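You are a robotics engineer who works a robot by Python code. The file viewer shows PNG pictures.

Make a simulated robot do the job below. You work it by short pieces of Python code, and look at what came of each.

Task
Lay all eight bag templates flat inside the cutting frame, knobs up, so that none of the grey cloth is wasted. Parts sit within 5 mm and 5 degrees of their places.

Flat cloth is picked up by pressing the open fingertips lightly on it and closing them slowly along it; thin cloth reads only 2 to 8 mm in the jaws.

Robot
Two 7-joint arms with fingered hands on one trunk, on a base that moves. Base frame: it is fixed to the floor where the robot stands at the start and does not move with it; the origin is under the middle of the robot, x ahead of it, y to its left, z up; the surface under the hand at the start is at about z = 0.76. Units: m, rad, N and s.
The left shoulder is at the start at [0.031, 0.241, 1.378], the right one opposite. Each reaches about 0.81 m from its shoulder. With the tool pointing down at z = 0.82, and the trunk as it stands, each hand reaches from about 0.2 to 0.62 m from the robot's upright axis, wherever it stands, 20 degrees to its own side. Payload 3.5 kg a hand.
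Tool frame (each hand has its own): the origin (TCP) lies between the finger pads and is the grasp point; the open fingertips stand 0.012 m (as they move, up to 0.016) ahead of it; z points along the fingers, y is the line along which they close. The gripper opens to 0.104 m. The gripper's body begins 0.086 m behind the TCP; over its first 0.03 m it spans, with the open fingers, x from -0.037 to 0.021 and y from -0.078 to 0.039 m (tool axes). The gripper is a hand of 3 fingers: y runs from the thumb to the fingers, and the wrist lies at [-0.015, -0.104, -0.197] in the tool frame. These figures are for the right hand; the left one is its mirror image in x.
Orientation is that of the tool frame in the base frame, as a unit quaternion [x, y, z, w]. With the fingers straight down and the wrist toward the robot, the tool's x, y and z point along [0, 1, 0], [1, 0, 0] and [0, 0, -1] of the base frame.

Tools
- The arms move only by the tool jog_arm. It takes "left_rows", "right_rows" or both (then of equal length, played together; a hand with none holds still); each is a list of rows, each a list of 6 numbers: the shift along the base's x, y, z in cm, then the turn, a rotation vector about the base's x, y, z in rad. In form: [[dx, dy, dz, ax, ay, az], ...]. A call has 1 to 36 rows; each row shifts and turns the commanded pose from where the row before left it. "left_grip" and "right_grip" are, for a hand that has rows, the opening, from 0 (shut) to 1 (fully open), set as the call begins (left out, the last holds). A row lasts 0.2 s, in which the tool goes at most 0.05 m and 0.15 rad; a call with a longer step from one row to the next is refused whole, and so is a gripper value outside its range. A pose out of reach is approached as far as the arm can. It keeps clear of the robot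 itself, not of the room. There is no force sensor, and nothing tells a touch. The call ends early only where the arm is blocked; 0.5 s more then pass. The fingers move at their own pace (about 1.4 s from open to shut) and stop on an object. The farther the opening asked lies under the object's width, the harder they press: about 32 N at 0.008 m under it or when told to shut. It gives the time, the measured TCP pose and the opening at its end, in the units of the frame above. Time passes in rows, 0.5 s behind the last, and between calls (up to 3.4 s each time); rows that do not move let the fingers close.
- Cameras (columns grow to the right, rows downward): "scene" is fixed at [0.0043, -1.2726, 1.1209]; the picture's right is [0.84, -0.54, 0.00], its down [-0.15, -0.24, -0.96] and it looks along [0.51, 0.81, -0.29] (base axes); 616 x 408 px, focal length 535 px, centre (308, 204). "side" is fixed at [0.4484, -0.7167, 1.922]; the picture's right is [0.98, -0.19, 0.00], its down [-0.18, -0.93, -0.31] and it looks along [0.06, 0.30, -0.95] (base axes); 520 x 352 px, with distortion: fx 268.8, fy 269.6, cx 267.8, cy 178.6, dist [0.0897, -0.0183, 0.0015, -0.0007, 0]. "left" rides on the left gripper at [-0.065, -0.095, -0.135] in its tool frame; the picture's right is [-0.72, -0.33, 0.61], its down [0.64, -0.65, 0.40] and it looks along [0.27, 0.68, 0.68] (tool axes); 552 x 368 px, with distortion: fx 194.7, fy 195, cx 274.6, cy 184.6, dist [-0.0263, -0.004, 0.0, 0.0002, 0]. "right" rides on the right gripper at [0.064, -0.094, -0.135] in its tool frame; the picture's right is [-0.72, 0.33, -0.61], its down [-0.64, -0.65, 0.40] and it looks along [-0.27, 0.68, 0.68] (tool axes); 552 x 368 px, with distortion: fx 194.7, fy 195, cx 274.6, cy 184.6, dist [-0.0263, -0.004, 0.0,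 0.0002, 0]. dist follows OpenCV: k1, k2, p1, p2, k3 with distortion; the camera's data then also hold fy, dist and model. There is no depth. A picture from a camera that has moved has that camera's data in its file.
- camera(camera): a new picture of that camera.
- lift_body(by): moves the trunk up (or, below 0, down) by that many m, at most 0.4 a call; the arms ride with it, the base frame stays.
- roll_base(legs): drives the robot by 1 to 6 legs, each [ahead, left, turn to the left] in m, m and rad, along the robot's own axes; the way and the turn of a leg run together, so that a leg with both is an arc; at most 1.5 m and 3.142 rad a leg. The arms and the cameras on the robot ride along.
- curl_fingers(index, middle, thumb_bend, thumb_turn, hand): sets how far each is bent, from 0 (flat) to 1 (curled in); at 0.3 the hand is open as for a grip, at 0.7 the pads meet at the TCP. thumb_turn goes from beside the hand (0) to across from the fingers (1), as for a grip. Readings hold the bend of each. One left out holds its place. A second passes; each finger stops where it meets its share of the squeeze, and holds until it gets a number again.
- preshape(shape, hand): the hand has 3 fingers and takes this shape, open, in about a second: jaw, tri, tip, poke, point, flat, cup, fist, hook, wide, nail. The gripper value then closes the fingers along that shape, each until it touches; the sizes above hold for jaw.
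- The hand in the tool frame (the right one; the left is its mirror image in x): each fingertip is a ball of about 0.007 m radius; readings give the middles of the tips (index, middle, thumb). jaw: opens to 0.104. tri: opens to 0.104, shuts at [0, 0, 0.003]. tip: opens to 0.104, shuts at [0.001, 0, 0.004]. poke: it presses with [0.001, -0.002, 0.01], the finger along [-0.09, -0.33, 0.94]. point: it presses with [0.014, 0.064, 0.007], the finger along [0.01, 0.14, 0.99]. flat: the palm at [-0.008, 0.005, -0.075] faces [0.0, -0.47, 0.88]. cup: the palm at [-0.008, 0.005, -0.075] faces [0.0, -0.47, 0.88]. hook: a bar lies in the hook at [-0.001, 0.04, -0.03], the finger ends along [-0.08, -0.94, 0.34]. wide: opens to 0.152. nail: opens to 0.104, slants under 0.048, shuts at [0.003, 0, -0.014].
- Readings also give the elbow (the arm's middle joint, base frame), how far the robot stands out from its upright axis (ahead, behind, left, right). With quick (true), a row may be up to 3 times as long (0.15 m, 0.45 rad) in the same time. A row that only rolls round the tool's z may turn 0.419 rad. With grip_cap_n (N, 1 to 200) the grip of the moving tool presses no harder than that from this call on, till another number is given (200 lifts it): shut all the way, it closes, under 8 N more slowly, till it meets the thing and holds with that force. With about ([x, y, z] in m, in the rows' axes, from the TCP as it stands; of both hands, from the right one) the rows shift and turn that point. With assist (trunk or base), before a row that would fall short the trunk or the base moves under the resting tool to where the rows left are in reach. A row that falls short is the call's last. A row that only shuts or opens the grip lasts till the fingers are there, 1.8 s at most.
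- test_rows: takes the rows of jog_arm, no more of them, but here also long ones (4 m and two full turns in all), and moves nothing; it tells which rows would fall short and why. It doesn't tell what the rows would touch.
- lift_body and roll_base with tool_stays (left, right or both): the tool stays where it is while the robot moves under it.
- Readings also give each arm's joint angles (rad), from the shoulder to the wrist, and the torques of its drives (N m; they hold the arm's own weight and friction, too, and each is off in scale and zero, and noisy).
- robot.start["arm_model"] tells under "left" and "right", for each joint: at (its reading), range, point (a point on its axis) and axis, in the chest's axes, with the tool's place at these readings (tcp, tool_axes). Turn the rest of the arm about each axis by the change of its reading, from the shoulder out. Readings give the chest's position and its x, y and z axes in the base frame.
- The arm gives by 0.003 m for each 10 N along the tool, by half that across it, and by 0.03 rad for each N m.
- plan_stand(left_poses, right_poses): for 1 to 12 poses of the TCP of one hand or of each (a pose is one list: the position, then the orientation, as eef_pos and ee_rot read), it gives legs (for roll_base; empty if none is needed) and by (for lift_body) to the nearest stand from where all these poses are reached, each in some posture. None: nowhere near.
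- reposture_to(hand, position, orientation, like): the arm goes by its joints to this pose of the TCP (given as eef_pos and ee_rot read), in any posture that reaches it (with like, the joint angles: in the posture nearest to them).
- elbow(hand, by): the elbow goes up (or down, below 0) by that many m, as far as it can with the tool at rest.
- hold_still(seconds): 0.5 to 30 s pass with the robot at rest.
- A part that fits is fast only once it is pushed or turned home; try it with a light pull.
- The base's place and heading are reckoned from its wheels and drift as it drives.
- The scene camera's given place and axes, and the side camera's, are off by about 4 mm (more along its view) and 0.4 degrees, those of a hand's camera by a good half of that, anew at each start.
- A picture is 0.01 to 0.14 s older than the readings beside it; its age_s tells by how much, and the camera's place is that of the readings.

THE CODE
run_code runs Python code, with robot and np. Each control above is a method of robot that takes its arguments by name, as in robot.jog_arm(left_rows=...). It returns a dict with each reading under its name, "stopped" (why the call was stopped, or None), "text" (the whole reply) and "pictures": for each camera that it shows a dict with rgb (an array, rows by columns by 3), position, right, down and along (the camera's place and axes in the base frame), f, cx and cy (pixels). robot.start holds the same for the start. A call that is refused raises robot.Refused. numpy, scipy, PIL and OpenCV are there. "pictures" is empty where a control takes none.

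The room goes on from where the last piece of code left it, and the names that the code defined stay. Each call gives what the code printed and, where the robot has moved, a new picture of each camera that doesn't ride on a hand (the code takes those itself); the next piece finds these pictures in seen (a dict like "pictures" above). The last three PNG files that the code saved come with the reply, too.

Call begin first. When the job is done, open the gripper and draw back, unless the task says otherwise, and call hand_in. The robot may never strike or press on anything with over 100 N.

Request:
begin()

```text
The code runs in /workdir/runs/start0.
time: 0.0
left_eef_pos: [0.3462, 0.0063, 1.0839]
left_ee_rot: [0.707, 0.707, 0.0, 0.0]
left_grip_width: 0.1037
left_shape: jaw
left_bend: [0.3, 0.3, 0.3, 0.97]
left_fingertips: [[-0.006, 0.0582, 0.0034], [0.0109, 0.059, 0.0041], [-0.0001, -0.0585, 0.0021]]
left_joint angles: [0.389, -0.005, -0.93, 2.178, -0.255, -1.995, 0.801]
left_joint torques: [5.84, -4.87, 1.29, 4.13, -0.38, 0.45, 0.03]
left_elbow: [0.1531, 0.2153, 1.1004]
right_eef_pos: [0.3404, -0.4198, 1.0085]
right_ee_rot: [0.707, 0.707, 0.001, 0.0]
right_grip_width: 0.1038
right_shape: jaw
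right_bend: [0.3, 0.3, 0.3, 0.97]
right_fingertips: [[0.006, 0.0577, 0.0038], [-0.0112, 0.0586, 0.0041], [-0.0001, -0.0589, 0.0015]]
right_joint angles: [-0.681, 1.162, 0.288, 2.135, 0.709, -0.796, 0.585]
right_joint torques: [2.72, 7.8, 5.59, 2.27, -0.12, 0.47, 0.02]
right_elbow: [-0.0237, -0.519, 1.2746]
trunk travel left (down, up): [-0.473, 0.281]
robot x, y, heading: [-0.005, -0.0009, -0.002]
stands out: [0.423, 0.24, 0.305, 0.594]
chest position: [0.0114, 0.0004, 1.3791]
chest axes: [[0.9995, 0.0, -0.0307], [0.0, 1.0, 0.0], [0.0307, 0.0, 0.9995]]
at 0 s; pictures: scene, side
```

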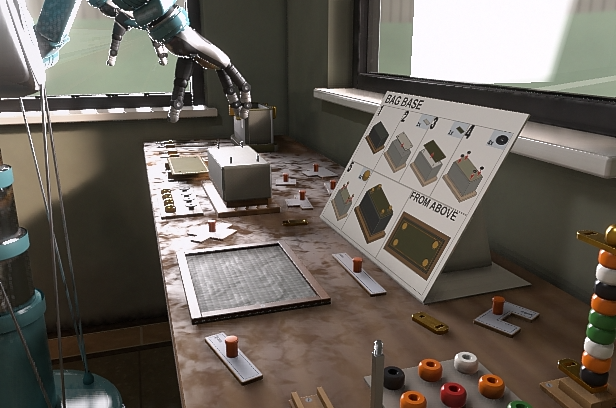

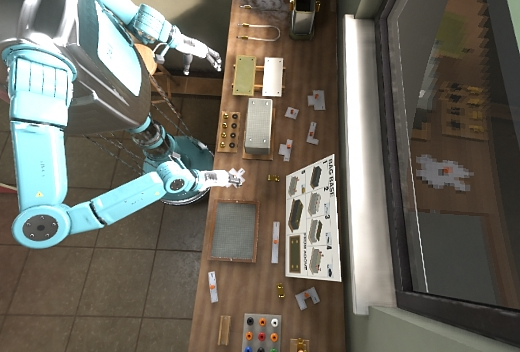

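```python
import numpy as np, cv2, json
from PIL import Image
print(robot.start.keys())
print(robot.start['arm_model'])
pics={}
for c in ['scene','side','left','right']:
    r=robot.camera(camera=c)
    p=r['pictures'][c]; pics[c]=p
    print(c,{k:v for k,v in p.items() if k!='rgb'})
def save(img,name,s=2):
    im=Image.fromarray(np.asarray(img).astype(np.uint8))
    if s!=1: im=im.resize((int(im.width*s),int(im.height*s)),Image.LANCZOS)
    im.save(name)
save(pics['side']['rgb'],'side.png',3)
save(pics['left']['rgb'],'left.png',2)
save(pics['right']['rgb'],'right.png',2)
```

```text
dict_keys(['stopped', 'text', 'time', 'left_eef_pos', 'left_ee_rot', 'left_grip_width', 'left_shape', 'left_bend', 'left_fingertips', 'left_joint angles', 'left_joint torques', 'left_elbow', 'right_eef_pos', 'right_ee_rot', 'right_grip_width', 'right_shape', 'right_bend', 'right_fingertips', 'right_joint angles', 'right_joint torques', 'right_elbow', 'trunk travel left (down, up)', 'robot x, y, heading', 'stands out', 'chest position', 'chest axes', 'pictures', 'arm_model'])
{'left': {'at': [0.38903, -0.00559, -0.92991, 2.178, -0.25569, -1.99474, 0.80198], 'range': [[-1.15192, 2.96706], [-0.40143, 2.56563], [-2.56563, 2.56563], [0.03491, 2.51327], [-2.86234, 2.86234], [-2.00713, 2.00713], [-3.00197, 3.00197]], 'point': [[0.02, 0.1735, 0.0], [0.02, 0.2405, 0.0], [0.0543, 0.24, -0.0837], [0.1502, 0.2158, -0.2724], [0.1893, 0.1442, -0.2265], [0.2341, 0.0202, -0.0907], [0.2685, 0.0202, -0.1336]], 'axis': [[0.0, -1.0, 0.0], [0.9253, 0.0, 0.3792], [-0.3792, 0.0056, 0.9253], [-0.7429, -0.5979, -0.3009], [-0.2366, 0.6551, -0.7176], [-0.5604, -0.6953, -0.45], [-0.6261, 0.0, 0.7797]], 'slides': [False, False, False, False, False, False, False], 'tcp': [0.3445, 0.0051, -0.2846], 'tool_axes': [[0.0, 1.0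, 0.0], [0.9995, 0.0, 0.0308], [0.0308, 0.0, -0.9995]]}, 'right': {'at': [-0.68085, 1.16187, 0.28815, 2.13471, 0.70843, -0.795, 0.58469], 'range': [[-1.15192, 2.96706], [-0.40143, 2.56563], [-2.56563, 2.56563], [0.03491, 2.51327], [-2.86234, 2.86234], [-2.00713, 2.00713], [-3.00197, 3.00197]], 'point': [[0.02, -0.1735, 0.0], [0.02, -0.2405, 0.0], [-0.0026, -0.3235, -0.028], [-0.0294, -0.5205, -0.1047], [0.0589, -0.5093, -0.1338], [0.2297, -0.4346, -0.1667], [0.2641, -0.4345, -0.2096]], 'axis': [[0.0, -1.0, 0.0], [-0.777, 0.0, 0.6295], [-0.2503, -0.9176, -0.3089], [0.333, -0.3812, 0.8625], [0.9021, 0.3949, -0.1737], [0.4314, -0.8333, 0.3457], [0.6259, 0.0004, -0.7799]], 'slides': [False, False, False, False, False, False, False], 'tcp': [0.3401, -0.4194, -0.3607], 'tool_axes': [[-0.001, 1.0, -0.0002], [0.9995, 0.001, 0.0305], [0.0305, -0.0002, -0.9995]]}}
scene {'position': array([ 0.0043, -1.2726,  1.1209]), 'right': array([ 0.844 , -0.5363,  0.    ]), 'down': array([-0.1529, -0.2407, -0.9585]), 'along': array([ 0.514 ,  0.809 , -0.2852]), 'f': 535.1, 'cx': 308.0, 'cy': 204.0, 'age_s': 0.058}
side {'position': array([ 0.4484, -0.7167,  1.922 ]), 'right': array([ 0.9816, -0.1909,  0.    ]), 'down': array([-0.1817, -0.9342, -0.3069]), 'along': array([ 0.0586,  0.3013, -0.9517]), 'f': 268.8, 'cx': 267.8, 'cy': 178.6, 'fy': 269.6, 'dist': array([ 0.0897, -0.0183,  0.0015, -0.0007,  0.    ]), 'model': 'radial', 'age_s': 0.072}
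left {'position': array([ 0.252 , -0.0588,  1.2178]), 'right': array([-0.3265, -0.7198, -0.6125]), 'down': array([-0.6531,  0.6403, -0.4044]), 'along': array([ 0.6833,  0.268 , -0.6791]), 'f': 194.7, 'cx': 274.6, 'cy': 184.6, 'fy': 195.0, 'dist': array([-0.0263, -0.004 ,  0.    ,  0.0002,  0.    ]), 'model': 'radial', 'age_s': 0.035}
right {'position': array([ 0.2461, -0.3543,  1.1441]), 'right': array([ 0.3274, -0.7186,  0.6136]), 'down': array([-0.6519, -0.6419, -0.4038]), 'along': array([ 0.684 , -0.2678, -0.6785]), 'f': 194.7, 'cx': 274.6, 'cy': 184.6, 'fy': 195.0, 'dist': array([-0.0263, -0.004 ,  0.    ,  0.0002,  0.    ]), 'model': 'radial', 'age_s': 0.039}
at 0 s; pictures: side.png, left.png, right.png
```

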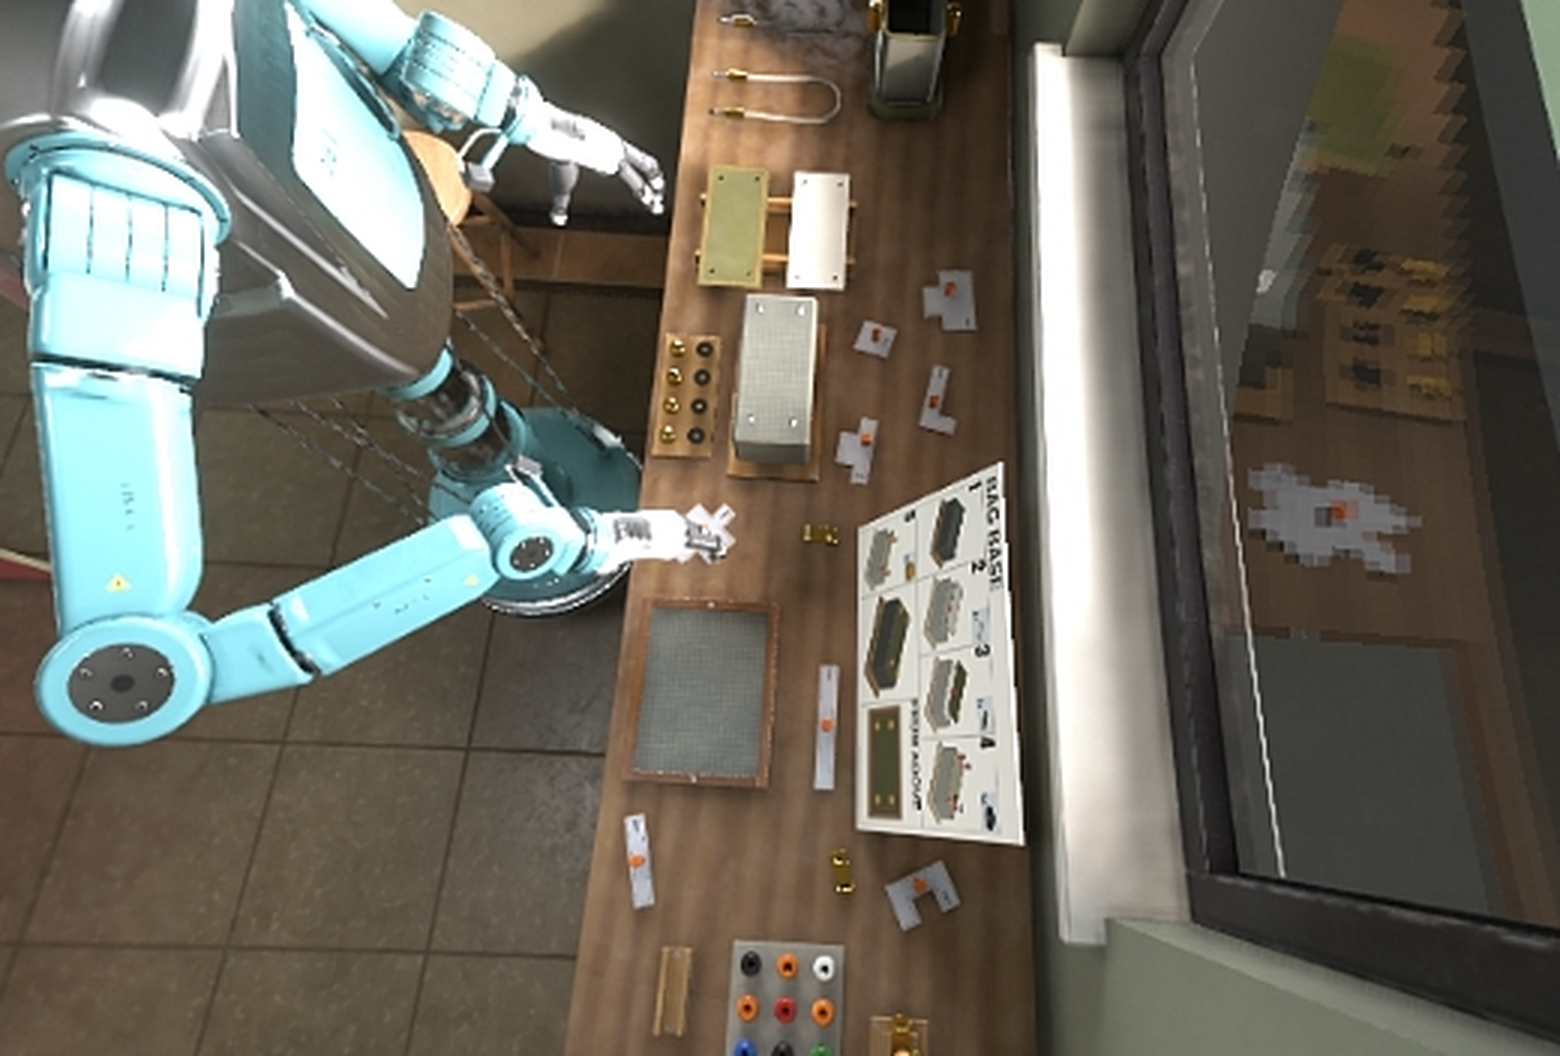

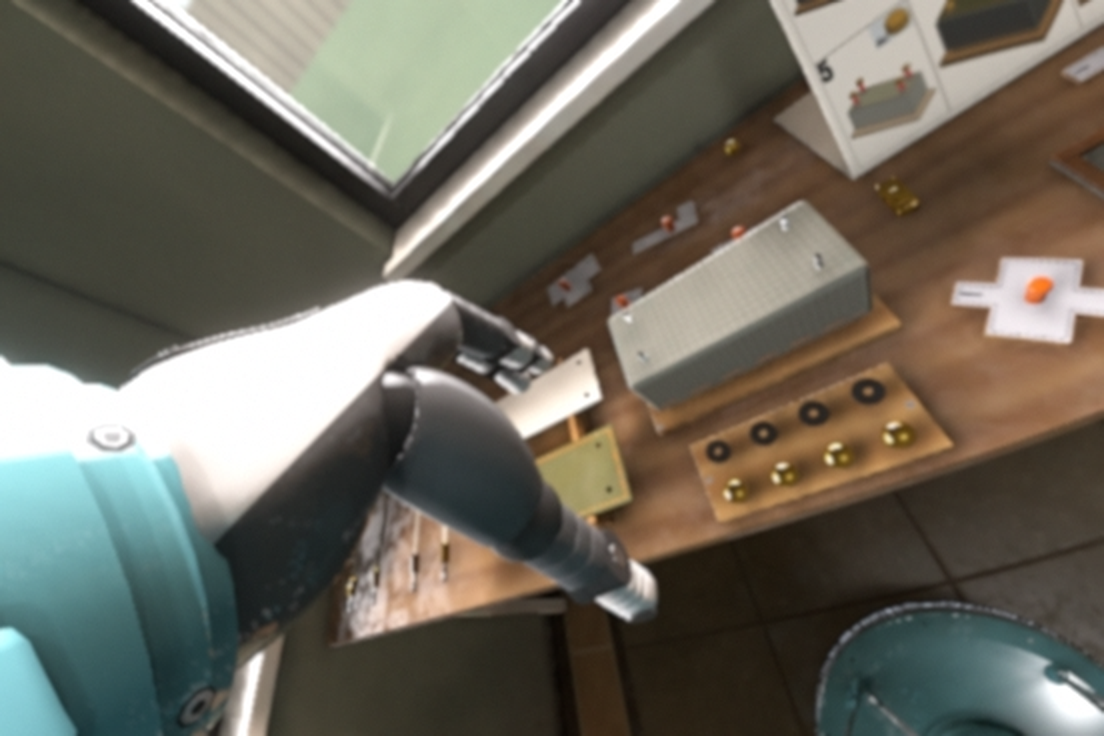

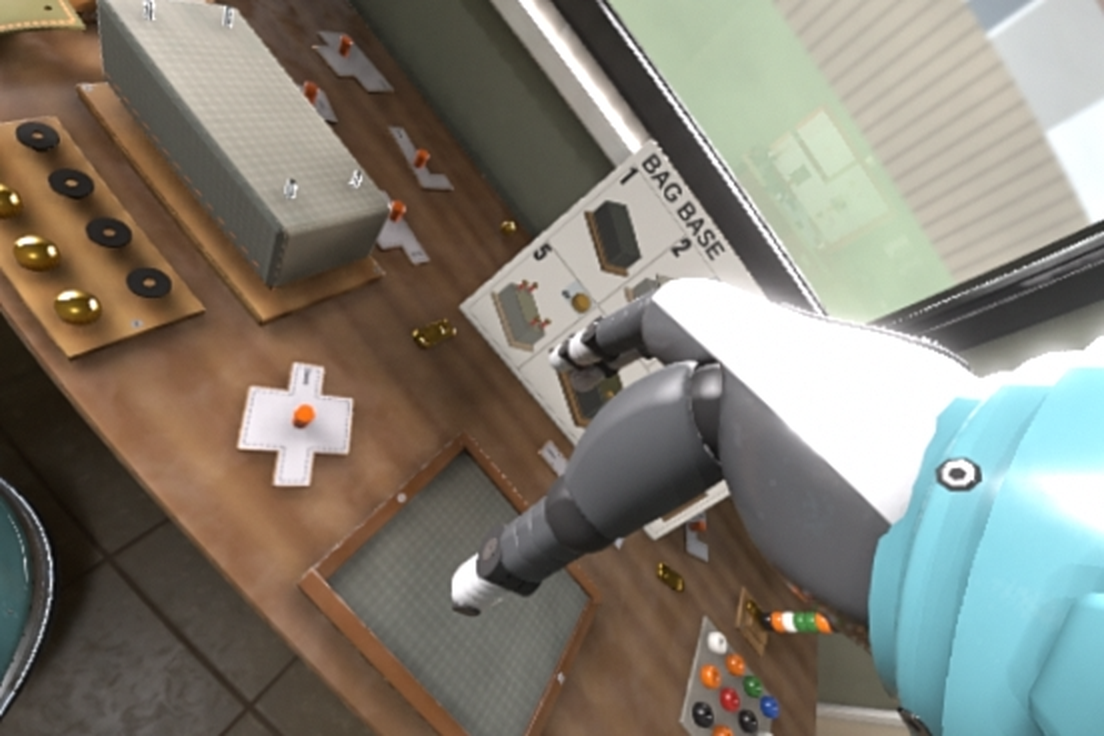

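```python
lib = r'''
import numpy as np, cv2
from PIL import Image, ImageDraw
from scipy.spatial.transform import Rotation as Rot
def save(img,name,s=1):
    im=Image.fromarray(np.asarray(img).astype(np.uint8))
    if s!=1: im=im.resize((int(im.width*s),int(im.height*s)),Image.LANCZOS)
    im.save(name)
def camR(p):
    R=np.array([p['right'],p['down'],p['along']],float)
    u,s,vt=np.linalg.svd(R); return u@vt
def proj(p,P):
    P=np.asarray(P,float); sh=P.shape[:-1]
    Q=(P.reshape(-1,3)-np.asarray(p['position']))@camR(p).T
    z=Q[:,2]; zz=np.where(z>1e-3,z,1e-3)
    x=Q[:,0]/zz; y=Q[:,1]/zz
    bad=(z<=1e-3)
    if 'dist' in p and p['dist'] is not None:
        k1,k2,p1,p2,k3=p['dist']; r2=x*x+y*y
        bad|=r2>4.5
        f=1+k1*r2+k2*r2*r2+k3*r2**3
        x,y=x*f+2*p1*x*y+p2*(r2+2*x*x), y*f+p1*(r2+2*y*y)+2*p2*x*y
    u=p['f']*x+p['cx']; v=p.get('fy',p['f'])*y+p['cy']
    u[bad]=-1e4; v[bad]=-1e4
    return np.stack([u,v],-1).reshape(sh+(2,))
def ray(p,uv):
    uv=np.asarray(uv,float).reshape(-1,2)
    x=(uv[:,0]-p['cx'])/p['f']; y=(uv[:,1]-p['cy'])/p.get('fy',p['f'])
    if 'dist' in p and p['dist'] is not None:
        k1,k2,p1,p2,k3=p['dist']; x0,y0=x.copy(),y.copy()
        for _ in range(30):
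            r2=x*x+y*y; f=1+k1*r2+k2*r2*r2+k3*r2**3
            x,y=(x0-2*p1*x*y-p2*(r2+2*x*x))/f,(y0-p1*(r2+2*y*y)-2*p2*x*y)/f
    d=np.stack([x,y,np.ones_like(x)],-1)@camR(p)
    return d/np.linalg.norm(d,axis=1,keepdims=True)
def hit(p,uv,z):
    d=ray(p,uv); o=np.asarray(p['position'])
    t=(z-o[2])/d[:,2]
    return o+d*t[:,None]
def ortho(p,xr,yr,z,res=0.001,interp=cv2.INTER_CUBIC,off=-0.5):
    # picture: up=+x, left=+y
    xs=np.arange(xr[1],xr[0],-res); ys=np.arange(yr[1],yr[0],-res)
    X,Y=np.meshgrid(xs,ys,indexing='ij')
    uv=proj(p,np.stack([X,Y,np.full_like(X,z)],-1)).astype(np.float32)+off
    return cv2.remap(np.ascontiguousarray(p['rgb']).astype(np.uint8),uv[...,0],uv[...,1],interp)
def grid(img,xr,yr,res,step=0.05,col=(255,255,0),lines=False):
    im=Image.fromarray(img); d=ImageDraw.Draw(im)
    xs=np.arange(np.ceil(xr[0]/step)*step,xr[1],step); ys=np.arange(np.ceil(yr[0]/step)*step,yr[1],step)
    for x in xs:
        r=(xr[1]-x)/res; d.text((2,r-5),'%.2f'%x,fill=col)
        for y in ys:
            c=(yr[1]-y)/res; d.line([c-3,r,c+3,r],fill=col); d.line([c,r-3,c,r+3],fill=col)
    for y in ys:
        c=(yr[1]-y)/res; d.text((c-12,2),'%.2f'%y,fill=col)
    return np.array(im)
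'''
open('lib.py','w').write(lib); exec(lib)
xr=(0.2,0.95); yr=(-1.05,0.3)
save(grid(ortho(pics['side'],xr,yr,0.76),xr,yr,0.001),'o_side.png')
save(grid(ortho(pics['right'],xr,yr,0.76),xr,yr,0.001),'o_right.png')
save(pics['scene']['rgb'],'scene.png',2.5)
```

```text
at 0 s; pictures: o_side.png, o_right.png, scene.png
```

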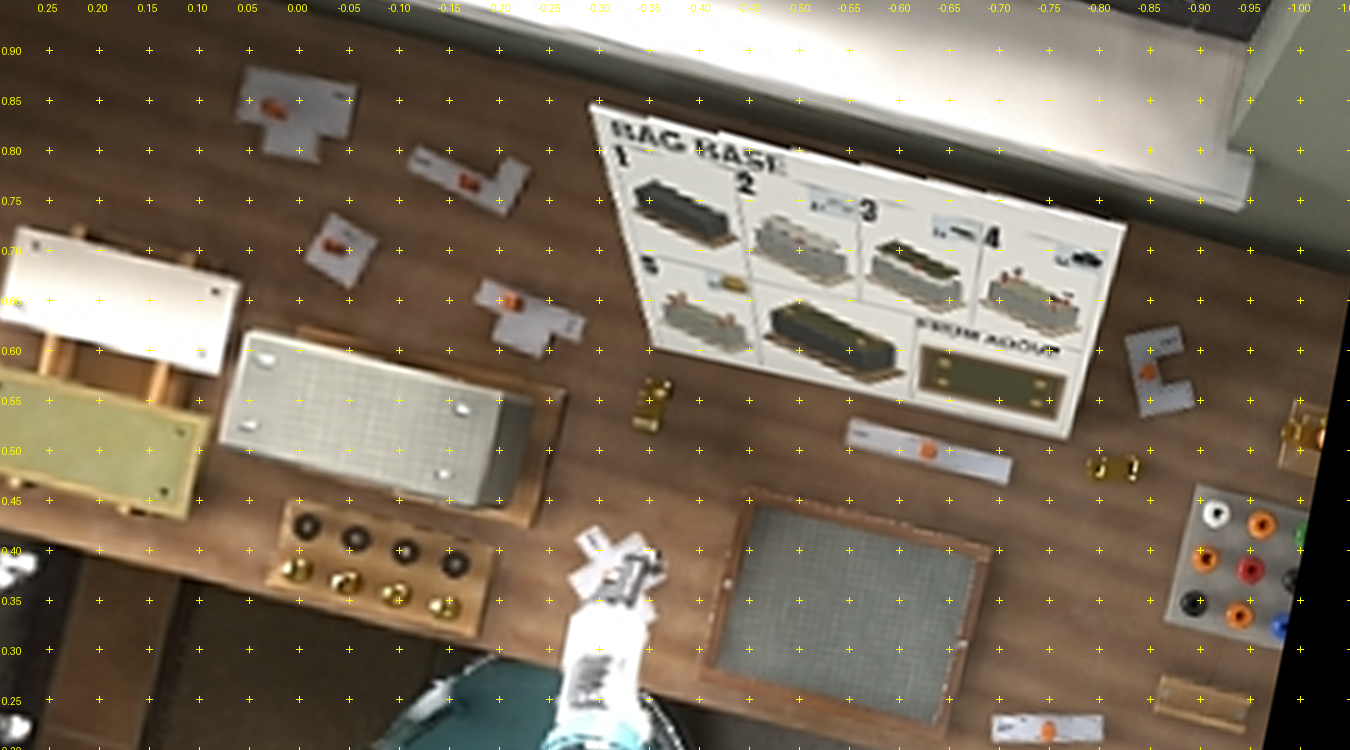

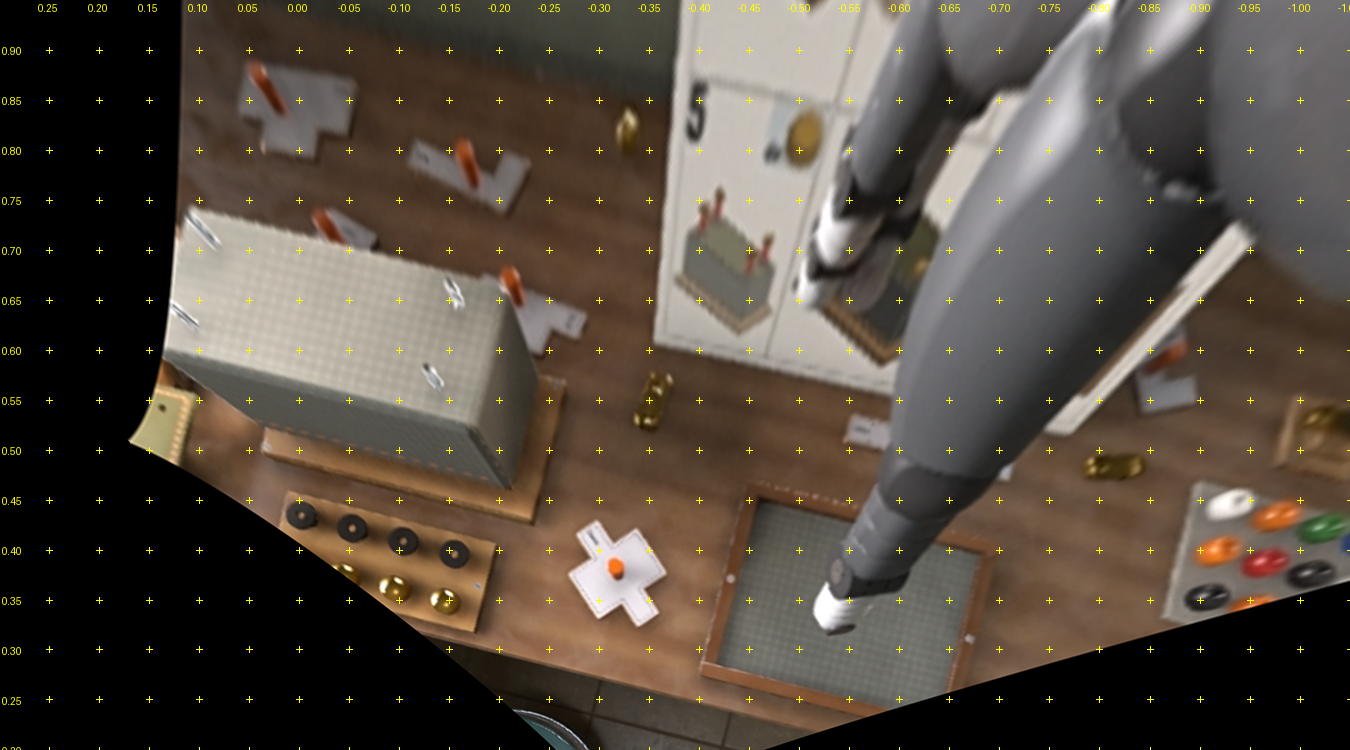

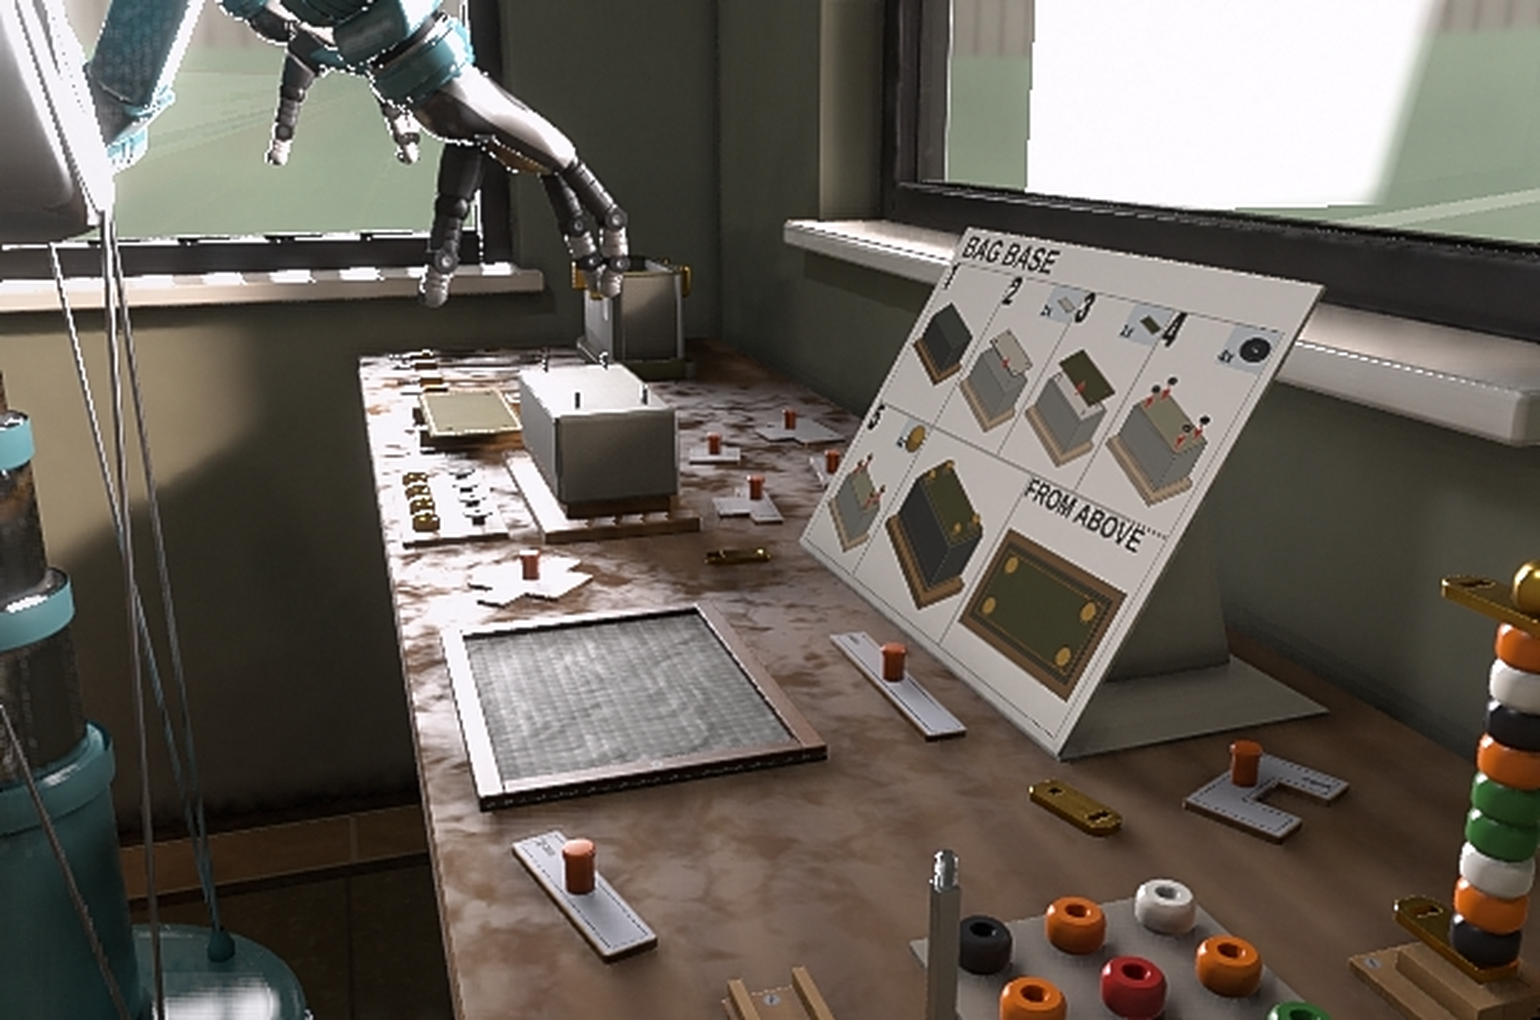

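```python
lib2 = r'''
import pickle, os
S={'last':None}
def upd(r):
    S['last']=r
    if r.get('stopped'): print('STOPPED:',r['stopped'])
    return r
def pose(h='right'):
    r=S['last']; return np.array(r[h+'_eef_pos'],float), Rot.from_quat(r[h+'_ee_rot'])
R0=Rot.from_matrix(np.array([[0,1,0],[1,0,0],[0,0,-1.]]).T)
def down(yaw_deg): return Rot.from_euler('z',yaw_deg,degrees=True)*R0
def yaw_of(R):
    y=R.as_matrix()[:,1]; return np.degrees(np.arctan2(y[1],y[0]))
def rows_between(p0,Ra,p1,Rb,step=0.03,astep=0.1,nmin=1):
    dp=np.asarray(p1)-np.asarray(p0); rv=(Rb*Ra.inv()).as_rotvec()
    n=int(max(nmin,np.ceil(np.linalg.norm(dp)/step),np.ceil(np.linalg.norm(rv)/astep)))
    return [list(map(float,np.r_[dp*100/n,rv/n]))]*n
def jog(rows,h='right',**kw):
    r=None
    for i in range(0,len(rows),36):
        r=upd(robot.jog_arm(**{h+'_rows':rows[i:i+36]},**kw))
        if r.get('stopped'): break
    return r
def goto(p,R=None,h='right',step=0.03,astep=0.1,quiet=False,**kw):
    p0,Ra=pose(h)
    if R is None: R=Ra
    r=jog(rows_between(p0,Ra,p,R,step,astep),h,**kw)
    p1,Rb=pose(h)
    if not quiet: print('goto',np.round(p,4),'err mm',np.round((p1-np.asarray(p))*1000,1),'rot err deg',np.round(np.degrees((Rb*R.inv()).as_rotvec()),2))
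    return r
def test(wps,h='right'):
    p0,Ra=pose(h); rows=[]
    for p,R in wps:
        rows+=rows_between(p0,Ra,p,R,0.5,1.0); p0,Ra=np.asarray(p),R
    return robot.test_rows(**{h+'_rows':rows})['text']
SH=globals().get('SH',[])
def shot(h='right',tag=''):
    r=robot.camera(camera=h); p=dict(r['pictures'][h]); p['tag']=tag; p['cam']=h
    if h+'_eef_pos' in r: S['last']=r
    if h in('left','right'):
        p['tcp'],Rr=pose(h); p['quat']=Rr.as_quat(); p['odo']=S['last'].get('robot x, y, heading'); p['tips']=S['last'].get(h+'_fingertips')
    SH.append(p); p['id']=len(SH)-1
    return p
def state(h='right'):
    r=S['last']
    for k in [h+'_eef_pos',h+'_ee_rot',h+'_grip_width',h+'_fingertips',h+'_joint angles',h+'_elbow','robot x, y, heading','chest position','trunk travel left (down, up)','stands out','time']: print(k,r.get(k))
'''
open('lib2.py','w').write(lib2); exec(lib2)
S['last']=robot.start
r=robot.camera(camera='right'); print(r.keys()); print(r['text'])
print(test([([0.42,-0.40,0.86],down(0))]))
print(test([([0.42,-0.60,0.86],down(0))]))
def P7(p,R): return list(map(float,p))+list(map(float,R.as_quat()))
for nm,p in [('Tbig',[0.84,0.02,0.78]),('L',[0.765,-0.175,0.78]),('U',[0.58,-0.85,0.78]),('frame',[0.35,-0.55,0.78])]:
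    try:
        print(nm,robot.plan_stand(right_poses=[P7(p,down(-12))])['text'])
    except Exception as e: print(nm,e)
```

```text
dict_keys(['stopped', 'text', 'taken', 'pictures'])
taken
every row is in reach
right fingertips at the last pose, as now bent (base frame): [[0.477, -0.394, 0.856], [0.478, -0.411, 0.855], [0.36, -0.4, 0.858]]
every row is in reach
right fingertips at the last pose, as now bent (base frame): [[0.477, -0.594, 0.856], [0.478, -0.611, 0.855], [0.36, -0.6, 0.858]]
Tbig legs: [[0.225, 0.075, 0.0]]
by: -0.3
L legs: [[0.075, 0.0, 0.0]]
by: -0.4
U legs: [[0.15, -0.225, 0.0]]
by: -0.3
frame legs: []
by: -0.1
at 0 s; pictures: scene, side
```

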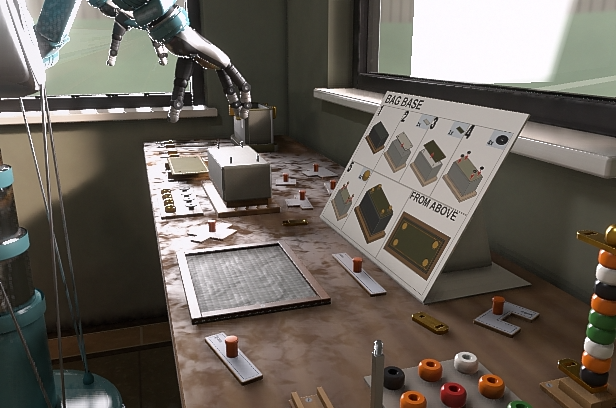

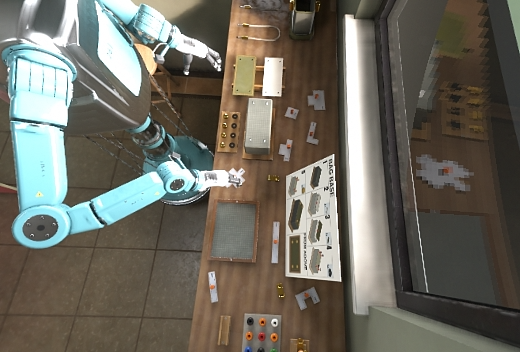

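```python
goto([0.42,-0.42,0.92],down(0)); a=shot(tag='cross1')
goto([0.43,-0.40,0.85],down(0)); b=shot(tag='cross2')
goto([0.42,-0.60,0.88],down(0)); c=shot(tag='frame1')
state()
save(b['rgb'],'a.png',2); save(c['rgb'],'b.png',2)
xr=(0.3,0.46); yr=(-0.40,-0.24)
save(np.hstack([grid(ortho(p,xr,yr,0.764,0.00025),xr,yr,0.00025,0.02) for p in (a,b)]),'c.png')
```

```text
goto [ 0.42 -0.42  0.92] err mm [0.  2.1 1.6] rot err deg [0.08 0.08 0.  ]
goto [ 0.43 -0.4   0.85] err mm [-0.2  0.3 -1.8] rot err deg [ 0.08 -0.08  0.  ]
goto [ 0.42 -0.6   0.88] err mm [-0.3 -3.1 -0.9] rot err deg [-0.16  0.16  0.  ]
right_eef_pos [0.4197, -0.6031, 0.8791]
right_ee_rot [0.707, 0.707, -0.002, 0.0]
right_grip_width 0.1035
right_fingertips [[0.006, 0.0577, 0.0038], [-0.0112, 0.0586, 0.0041], [-0.0001, -0.0589, 0.0015]]
right_joint angles [0.328, 0.934, -0.382, 0.752, 1.662, -0.616, -0.852]
right_elbow [0.1119, -0.4817, 1.2067]
robot x, y, heading [-0.005, -0.0009, -0.002]
chest position [0.0116, 0.0003, 1.3791]
trunk travel left (down, up) [-0.473, 0.281]
stands out [0.496, 0.24, 0.305, 0.673]
time 4.2
at 4 s; pictures: scene, side, a.png, b.png, c.png
```

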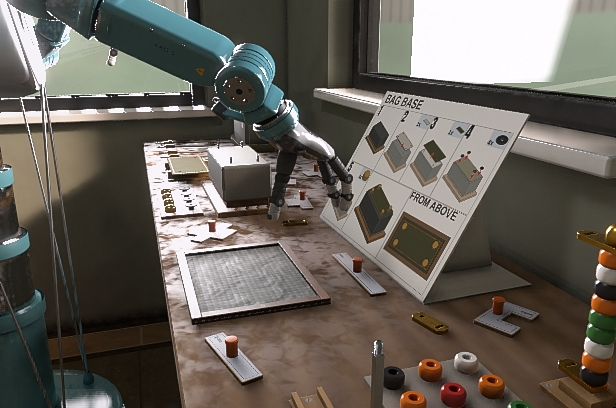

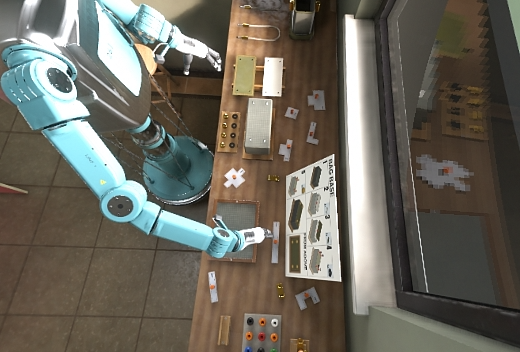

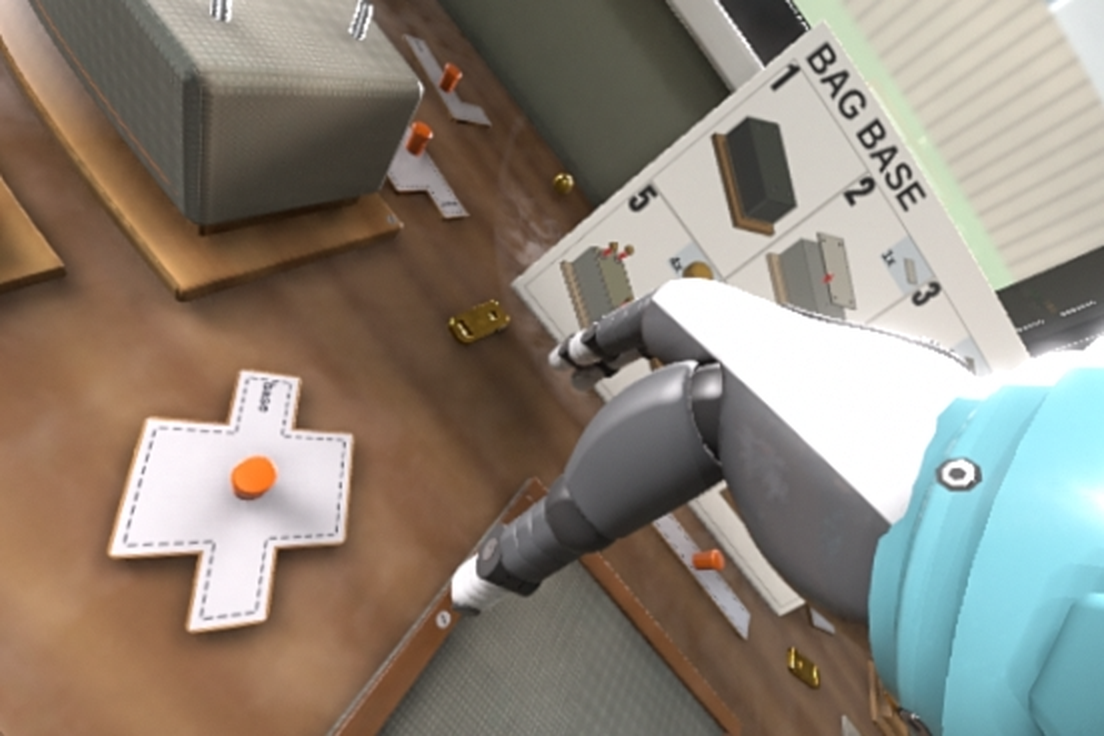

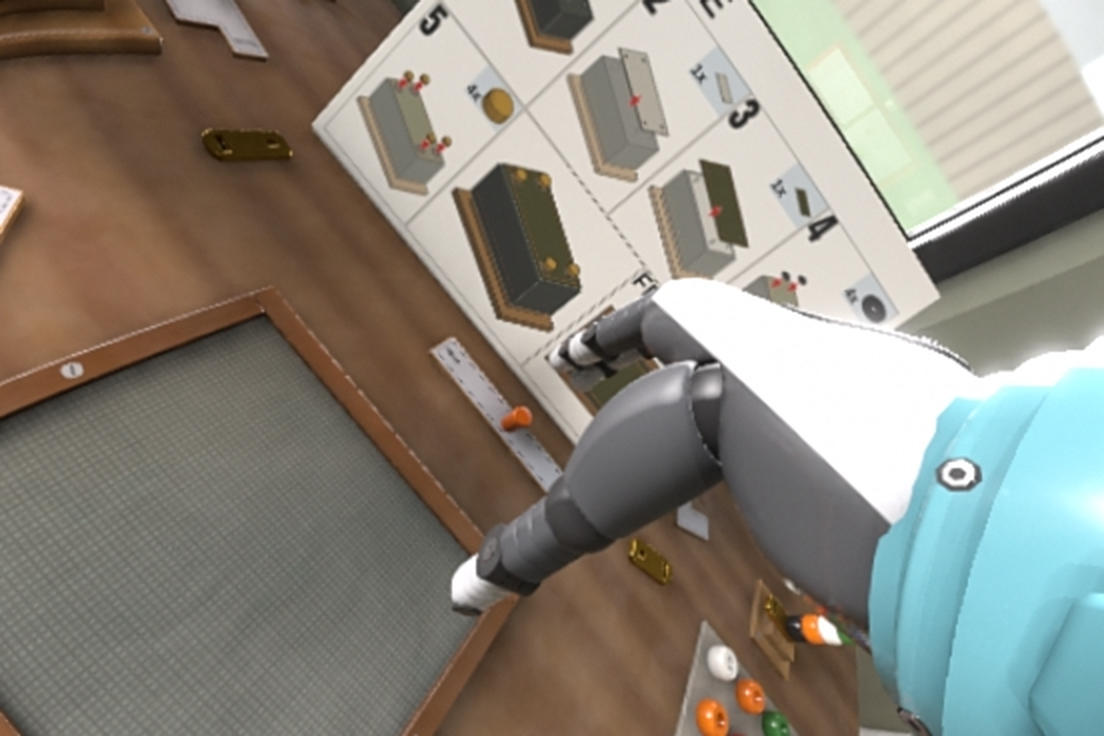

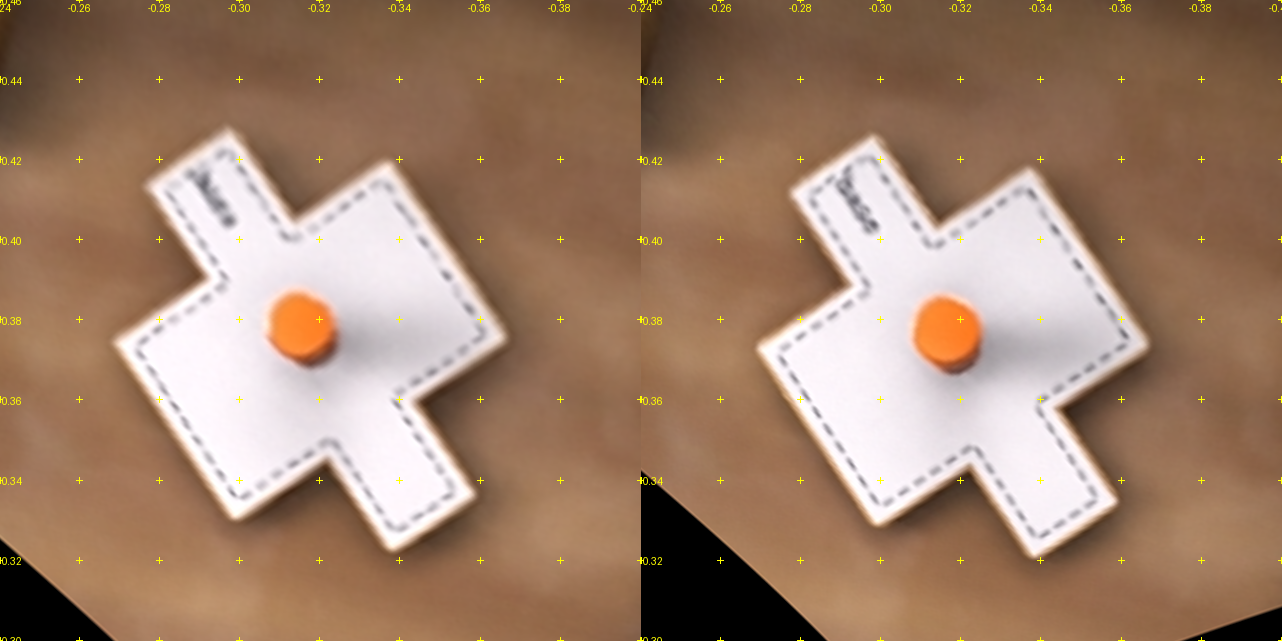

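```python
shapes={'cross':['.X.','XXX','XXX','.X.'],'I6':['XXXXXX'],'I4':['XXXX'],'O':['XX','XX'],'L':['...X','XXXX'],'U':['XX','X.','XX'],'Ts':['XXXX','.XX.'],'Tb':['XXXX','XXXX','.XX.']}
def cells(s): return np.array([[c=='X' for c in r] for r in s])
def rots(m):
    out=[]
    for k in range(4):
        r=np.rot90(m,k)
        if not any(r.shape==o.shape and (r==o).all() for _,o in out): out.append((k,r))
    return out
H,W=6,8
sols=[]
def solve(B,left,pl):
    if not left: sols.append((B.copy(),list(pl))); return
    i,j=np.argwhere(B==' ')[0]
    for n in left:
        for k,m in RS[n]:
            j0=j-np.argmax(m[0])
            if j0<0 or j0+m.shape[1]>W or i+m.shape[0]>H: continue
            sub=B[i:i+m.shape[0],j0:j0+m.shape[1]]
            if (sub[m]!=' ').any(): continue
            sub[m]=LET[n]; solve(B,[x for x in left if x!=n],pl+[(n,k,int(i),int(j0))]); sub[m]=' '
RS={n:rots(cells(s)) for n,s in shapes.items()}
LET={'cross':'+','I6':'6','I4':'4','O':'O','L':'L','U':'U','Ts':'t','Tb':'T'}
solve(np.full((H,W),' '),list(shapes),[])
print(len(sols))
for i in range(0,len(sols),8):
    print('   '.join('%-8d'%k for k in range(i,min(i+8,len(sols)))))
    for r in range(H): print('   '.join(''.join(s[0][r]) for s in sols[i:i+8]))
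    print()
```

```text
2
0          1       
4444TTTT   t666666L
UU++TTTT   ttOOLLLL
U++++TTt   ttOO++UU
UU++OOtt   tTT++++U
LLLLOOtt   TTTT++UU
L666666t   TTTT4444
at 4 s; pictures: none, as the robot has not moved
```

```python
for p in ([0.30,0.25,1.20],[0.30,0.28,1.15],[0.33,0.28,1.22]):
    print(p,test([(p,down(0))],'left'))
cands=[([0.40,-0.42,0.90],0),([0.36,-0.42,0.87],-35),([0.33,-0.40,0.86],-70),([0.42,-0.33,0.92],30),([0.40,-0.27,0.93],60),([0.37,-0.35,0.83],-10),([0.36,-0.33,0.83],20)]
for p,y in cands: print(p,y,test([(p,down(y))]).split('\n')[0])
```

```text
[0.3, 0.25, 1.2] left hand would fall short: row 1 (row 1: the arm would meet the robot's body; short by 0.228 m and 0.0 rad; the last pose is in reach with the trunk moved by -0.2 m; with assist the robot looks for a place from which the rows are in reach)
left fingertips at the last pose, as now bent (base frame): [[0.358, 0.243, 1.197], [0.359, 0.26, 1.196], [0.241, 0.249, 1.198]]
[0.3, 0.28, 1.15] left hand would fall short: row 1 (row 1: joint 4, 6 at its end (1 is at the shoulder); short by 0.175 m and 0.0 rad; the last pose is in reach with the trunk moved by 0.15 m; with assist the robot looks for a place from which the rows are in reach)
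left fingertips at the last pose, as now bent (base frame): [[0.358, 0.273, 1.147], [0.359, 0.29, 1.146], [0.241, 0.279, 1.148]]
[0.33, 0.28, 1.22] left hand would fall short: row 1 (row 1: the arm would meet the robot's body; short by 0.257 m and 0.0 rad; the last pose is in reach with the trunk moved by -0.15 m; with assist the robot looks for a place from which the rows are in reach)
left fingertips at the last pose, as now bent (base frame): [[0.388, 0.273, 1.217], [0.389, 0.29, 1.216], [0.271, 0.279, 1.218]]
[0.4, -0.42, 0.9] 0 every row is in reach
[0.36, -0.42, 0.87] -35 every row is in reach
[0.33, -0.4, 0.86] -70 every row is in reach
[0.42, -0.33, 0.92] 30 every row is in reach
[0.4, -0.27, 0.93] 60 every row is in reach
[0.37, -0.35, 0.83] -10 every row is in reach
[0.36, -0.33, 0.83] 20 every row is in reach
at 4 s; pictures: scene, side
```

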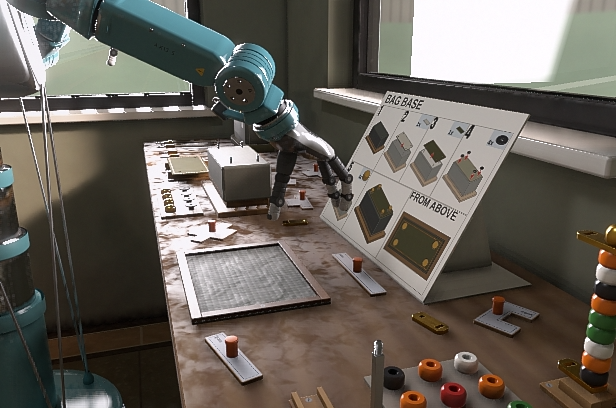

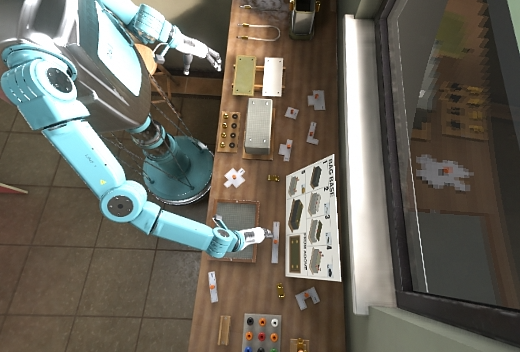

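```python
for p,yaw,pit in [([0.42,0.25,1.18],0,-40),([0.45,0.25,1.25],0,-60),([0.36,0.40,1.15],30,-30),([0.30,0.42,1.10],40,0),([0.30,0.45,1.2],50,-40),([0.2,0.5,1.2],70,-40),([0.38,0.3,1.1],10,-10)]:
    R=Rot.from_euler('z',yaw,degrees=True)*Rot.from_euler('y',pit,degrees=True)*R0
    print(p,yaw,pit,test([(p,R)],'left').split('\n')[0])
```

```text
[0.42, 0.25, 1.18] 0 -40 left hand would fall short: row 1 (row 1: joint 4 at its end (1 is at the shoulder); short by 0.142 m and 0.367 rad; the last pose is in reach with the trunk moved by 0.05 m; with assist the robot looks for a place from which the rows are in reach)
[0.45, 0.25, 1.25] 0 -60 left hand would fall short: row 1, 2 (row 1: joint 4 at its end (1 is at the shoulder); short by 0.027 m and 0.087 rad; the last pose is in reach with the trunk moved by 0.05 m; with assist the robot looks for a place from which the rows are in reach)
[0.36, 0.4, 1.15] 30 -30 left hand would fall short: row 1 (row 1: joint 4 at its end (1 is at the shoulder); short by 0.26 m and 0.471 rad; the last pose is in reach with the trunk moved by 0.05 m; with assist the robot looks for a place from which the rows are in reach)
[0.3, 0.42, 1.1] 40 0 left hand would fall short: row 1 (row 1: joint 4, 6 at its end (1 is at the shoulder); short by 0.263 m and 0.436 rad; the last pose is in reach with the trunk moved by 0.05 m; with assist the robot looks for a place from which the rows are in reach)
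[0.3, 0.45, 1.2] 50 -40 left hand would fall short: row 1, 2 (row 1: joint 4, 6 at its end (1 is at the shoulder); short by 0.104 m and 0.244 rad; the last pose is in reach with the trunk moved by 0.1 m; with assist the robot looks for a place from which the rows are in reach)
[0.2, 0.5, 1.2] 70 -40 left hand would fall short: row 1, 2 (row 1: the arm would meet the robot's body; short by 0.222 m and 0.576 rad; the last pose is in reach with the trunk moved by 0.15 m; with assist the robot looks for a place from which the rows are in reach)
[0.38, 0.3, 1.1] 10 -10 every row is in reach
at 4 s; pictures: scene, side
```

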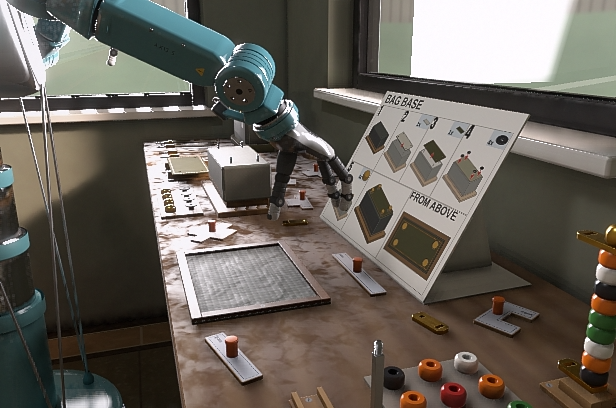

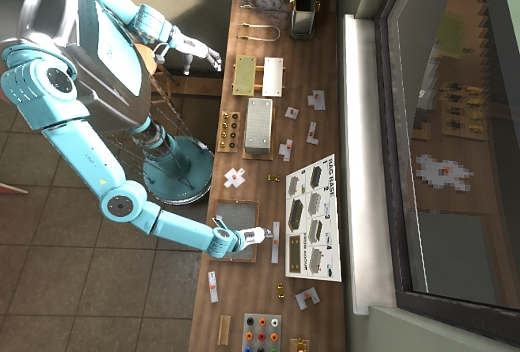

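```python
def RL(yaw,pit): return Rot.from_euler('z',yaw,degrees=True)*Rot.from_euler('y',pit,degrees=True)*R0
w=[([0.38,0.3,1.1],RL(10,-10)),([0.47,0.32,1.25],RL(10,-65))]
t=test(w,'left'); print(t)
goto(*w[0],h='left')
if t.startswith('every'): goto(*w[1],h='left')
state('left')
goto([0.40,-0.45,0.92],down(0))
cal=[]
for p,y in [([0.40,-0.42,0.90],0),([0.36,-0.42,0.87],-35),([0.33,-0.40,0.86],-70),([0.37,-0.35,0.84],-10),([0.36,-0.33,0.84],20),([0.41,-0.33,0.92],30),([0.38,-0.28,0.94],60)]:
    goto(p,down(y)); robot.hold_still(seconds=0.5); upd(robot.hold_still(seconds=0.5)); cal.append(shot(tag='cal'))
xr=(0.3,0.46); yr=(-0.40,-0.24)
ims=[grid(ortho(p,xr,yr,0.764,0.0004),xr,yr,0.0004,0.02) for p in cal+[b]]
save(np.vstack([np.hstack(ims[:4]),np.hstack(ims[4:])]),'c.png')
```

```text
left hand would fall short: row 2 (row 2: joint 4 at its end (1 is at the shoulder); short by 0.159 m and 0.873 rad; another posture of the arm reaches the last pose; with assist the robot looks for a place from which the rows are in reach)
left fingertips at the last pose, as now bent (base frame): [[0.498, 0.318, 1.301], [0.497, 0.335, 1.302], [0.448, 0.315, 1.196]]
goto [0.38 0.3  1.1 ] err mm [ -5.8 -70.5  -4. ] rot err deg [-0.27  2.67 -2.19]
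left_eef_pos [0.3742, 0.2295, 1.096]
left_ee_rot [0.656, 0.752, 0.049, 0.041]
left_grip_width 0.1037
left_fingertips [[-0.006, 0.0582, 0.0034], [0.0109, 0.059, 0.0041], [-0.0001, -0.0585, 0.0021]]
left_joint angles [0.124, 0.555, -0.358, 2.508, 0.089, -1.731, 0.733]
left_elbow [0.0838, 0.3902, 1.1211]
robot x, y, heading [-0.005, -0.0009, -0.002]
chest position [0.0115, -0.0, 1.3794]
trunk travel left (down, up) [-0.473, 0.281]
stands out [0.496, 0.24, 0.461, 0.672]
time 6.3
goto [ 0.4  -0.45  0.92] err mm [ 1.8 -0.2  0. ] rot err deg [-0.08 -0.24  0.  ]
goto [ 0.4  -0.42  0.9 ] err mm [-2.8  0.4  1.6] rot err deg [-0.08 -0.24  0.  ]
goto [ 0.36 -0.42  0.87] err mm [ 1.   1.6 -0.9] rot err deg [0.3  0.16 0.13]
goto [ 0.33 -0.4   0.86] err mm [-0.3 -1.7 -0.8] rot err deg [ 0.06 -0.34 -0.42]
goto [ 0.37 -0.35  0.84] err mm [-0.1  0.1 -1.5] rot err deg [-0.34 -0.13 -0.23]
goto [ 0.36 -0.33  0.84] err mm [0.1 1.6 2.3] rot err deg [-0.25  0.04  0.04]
goto [ 0.41 -0.33  0.92] err mm [-0.3  0.  -1.9] rot err deg [-0.04  0.16  0.25]
goto [ 0.38 -0.28  0.94] err mm [ 0.2 -1.   1.4] rot err deg [-0.17 -0.19  0.2 ]
at 27 s; pictures: scene, side, c.png
```

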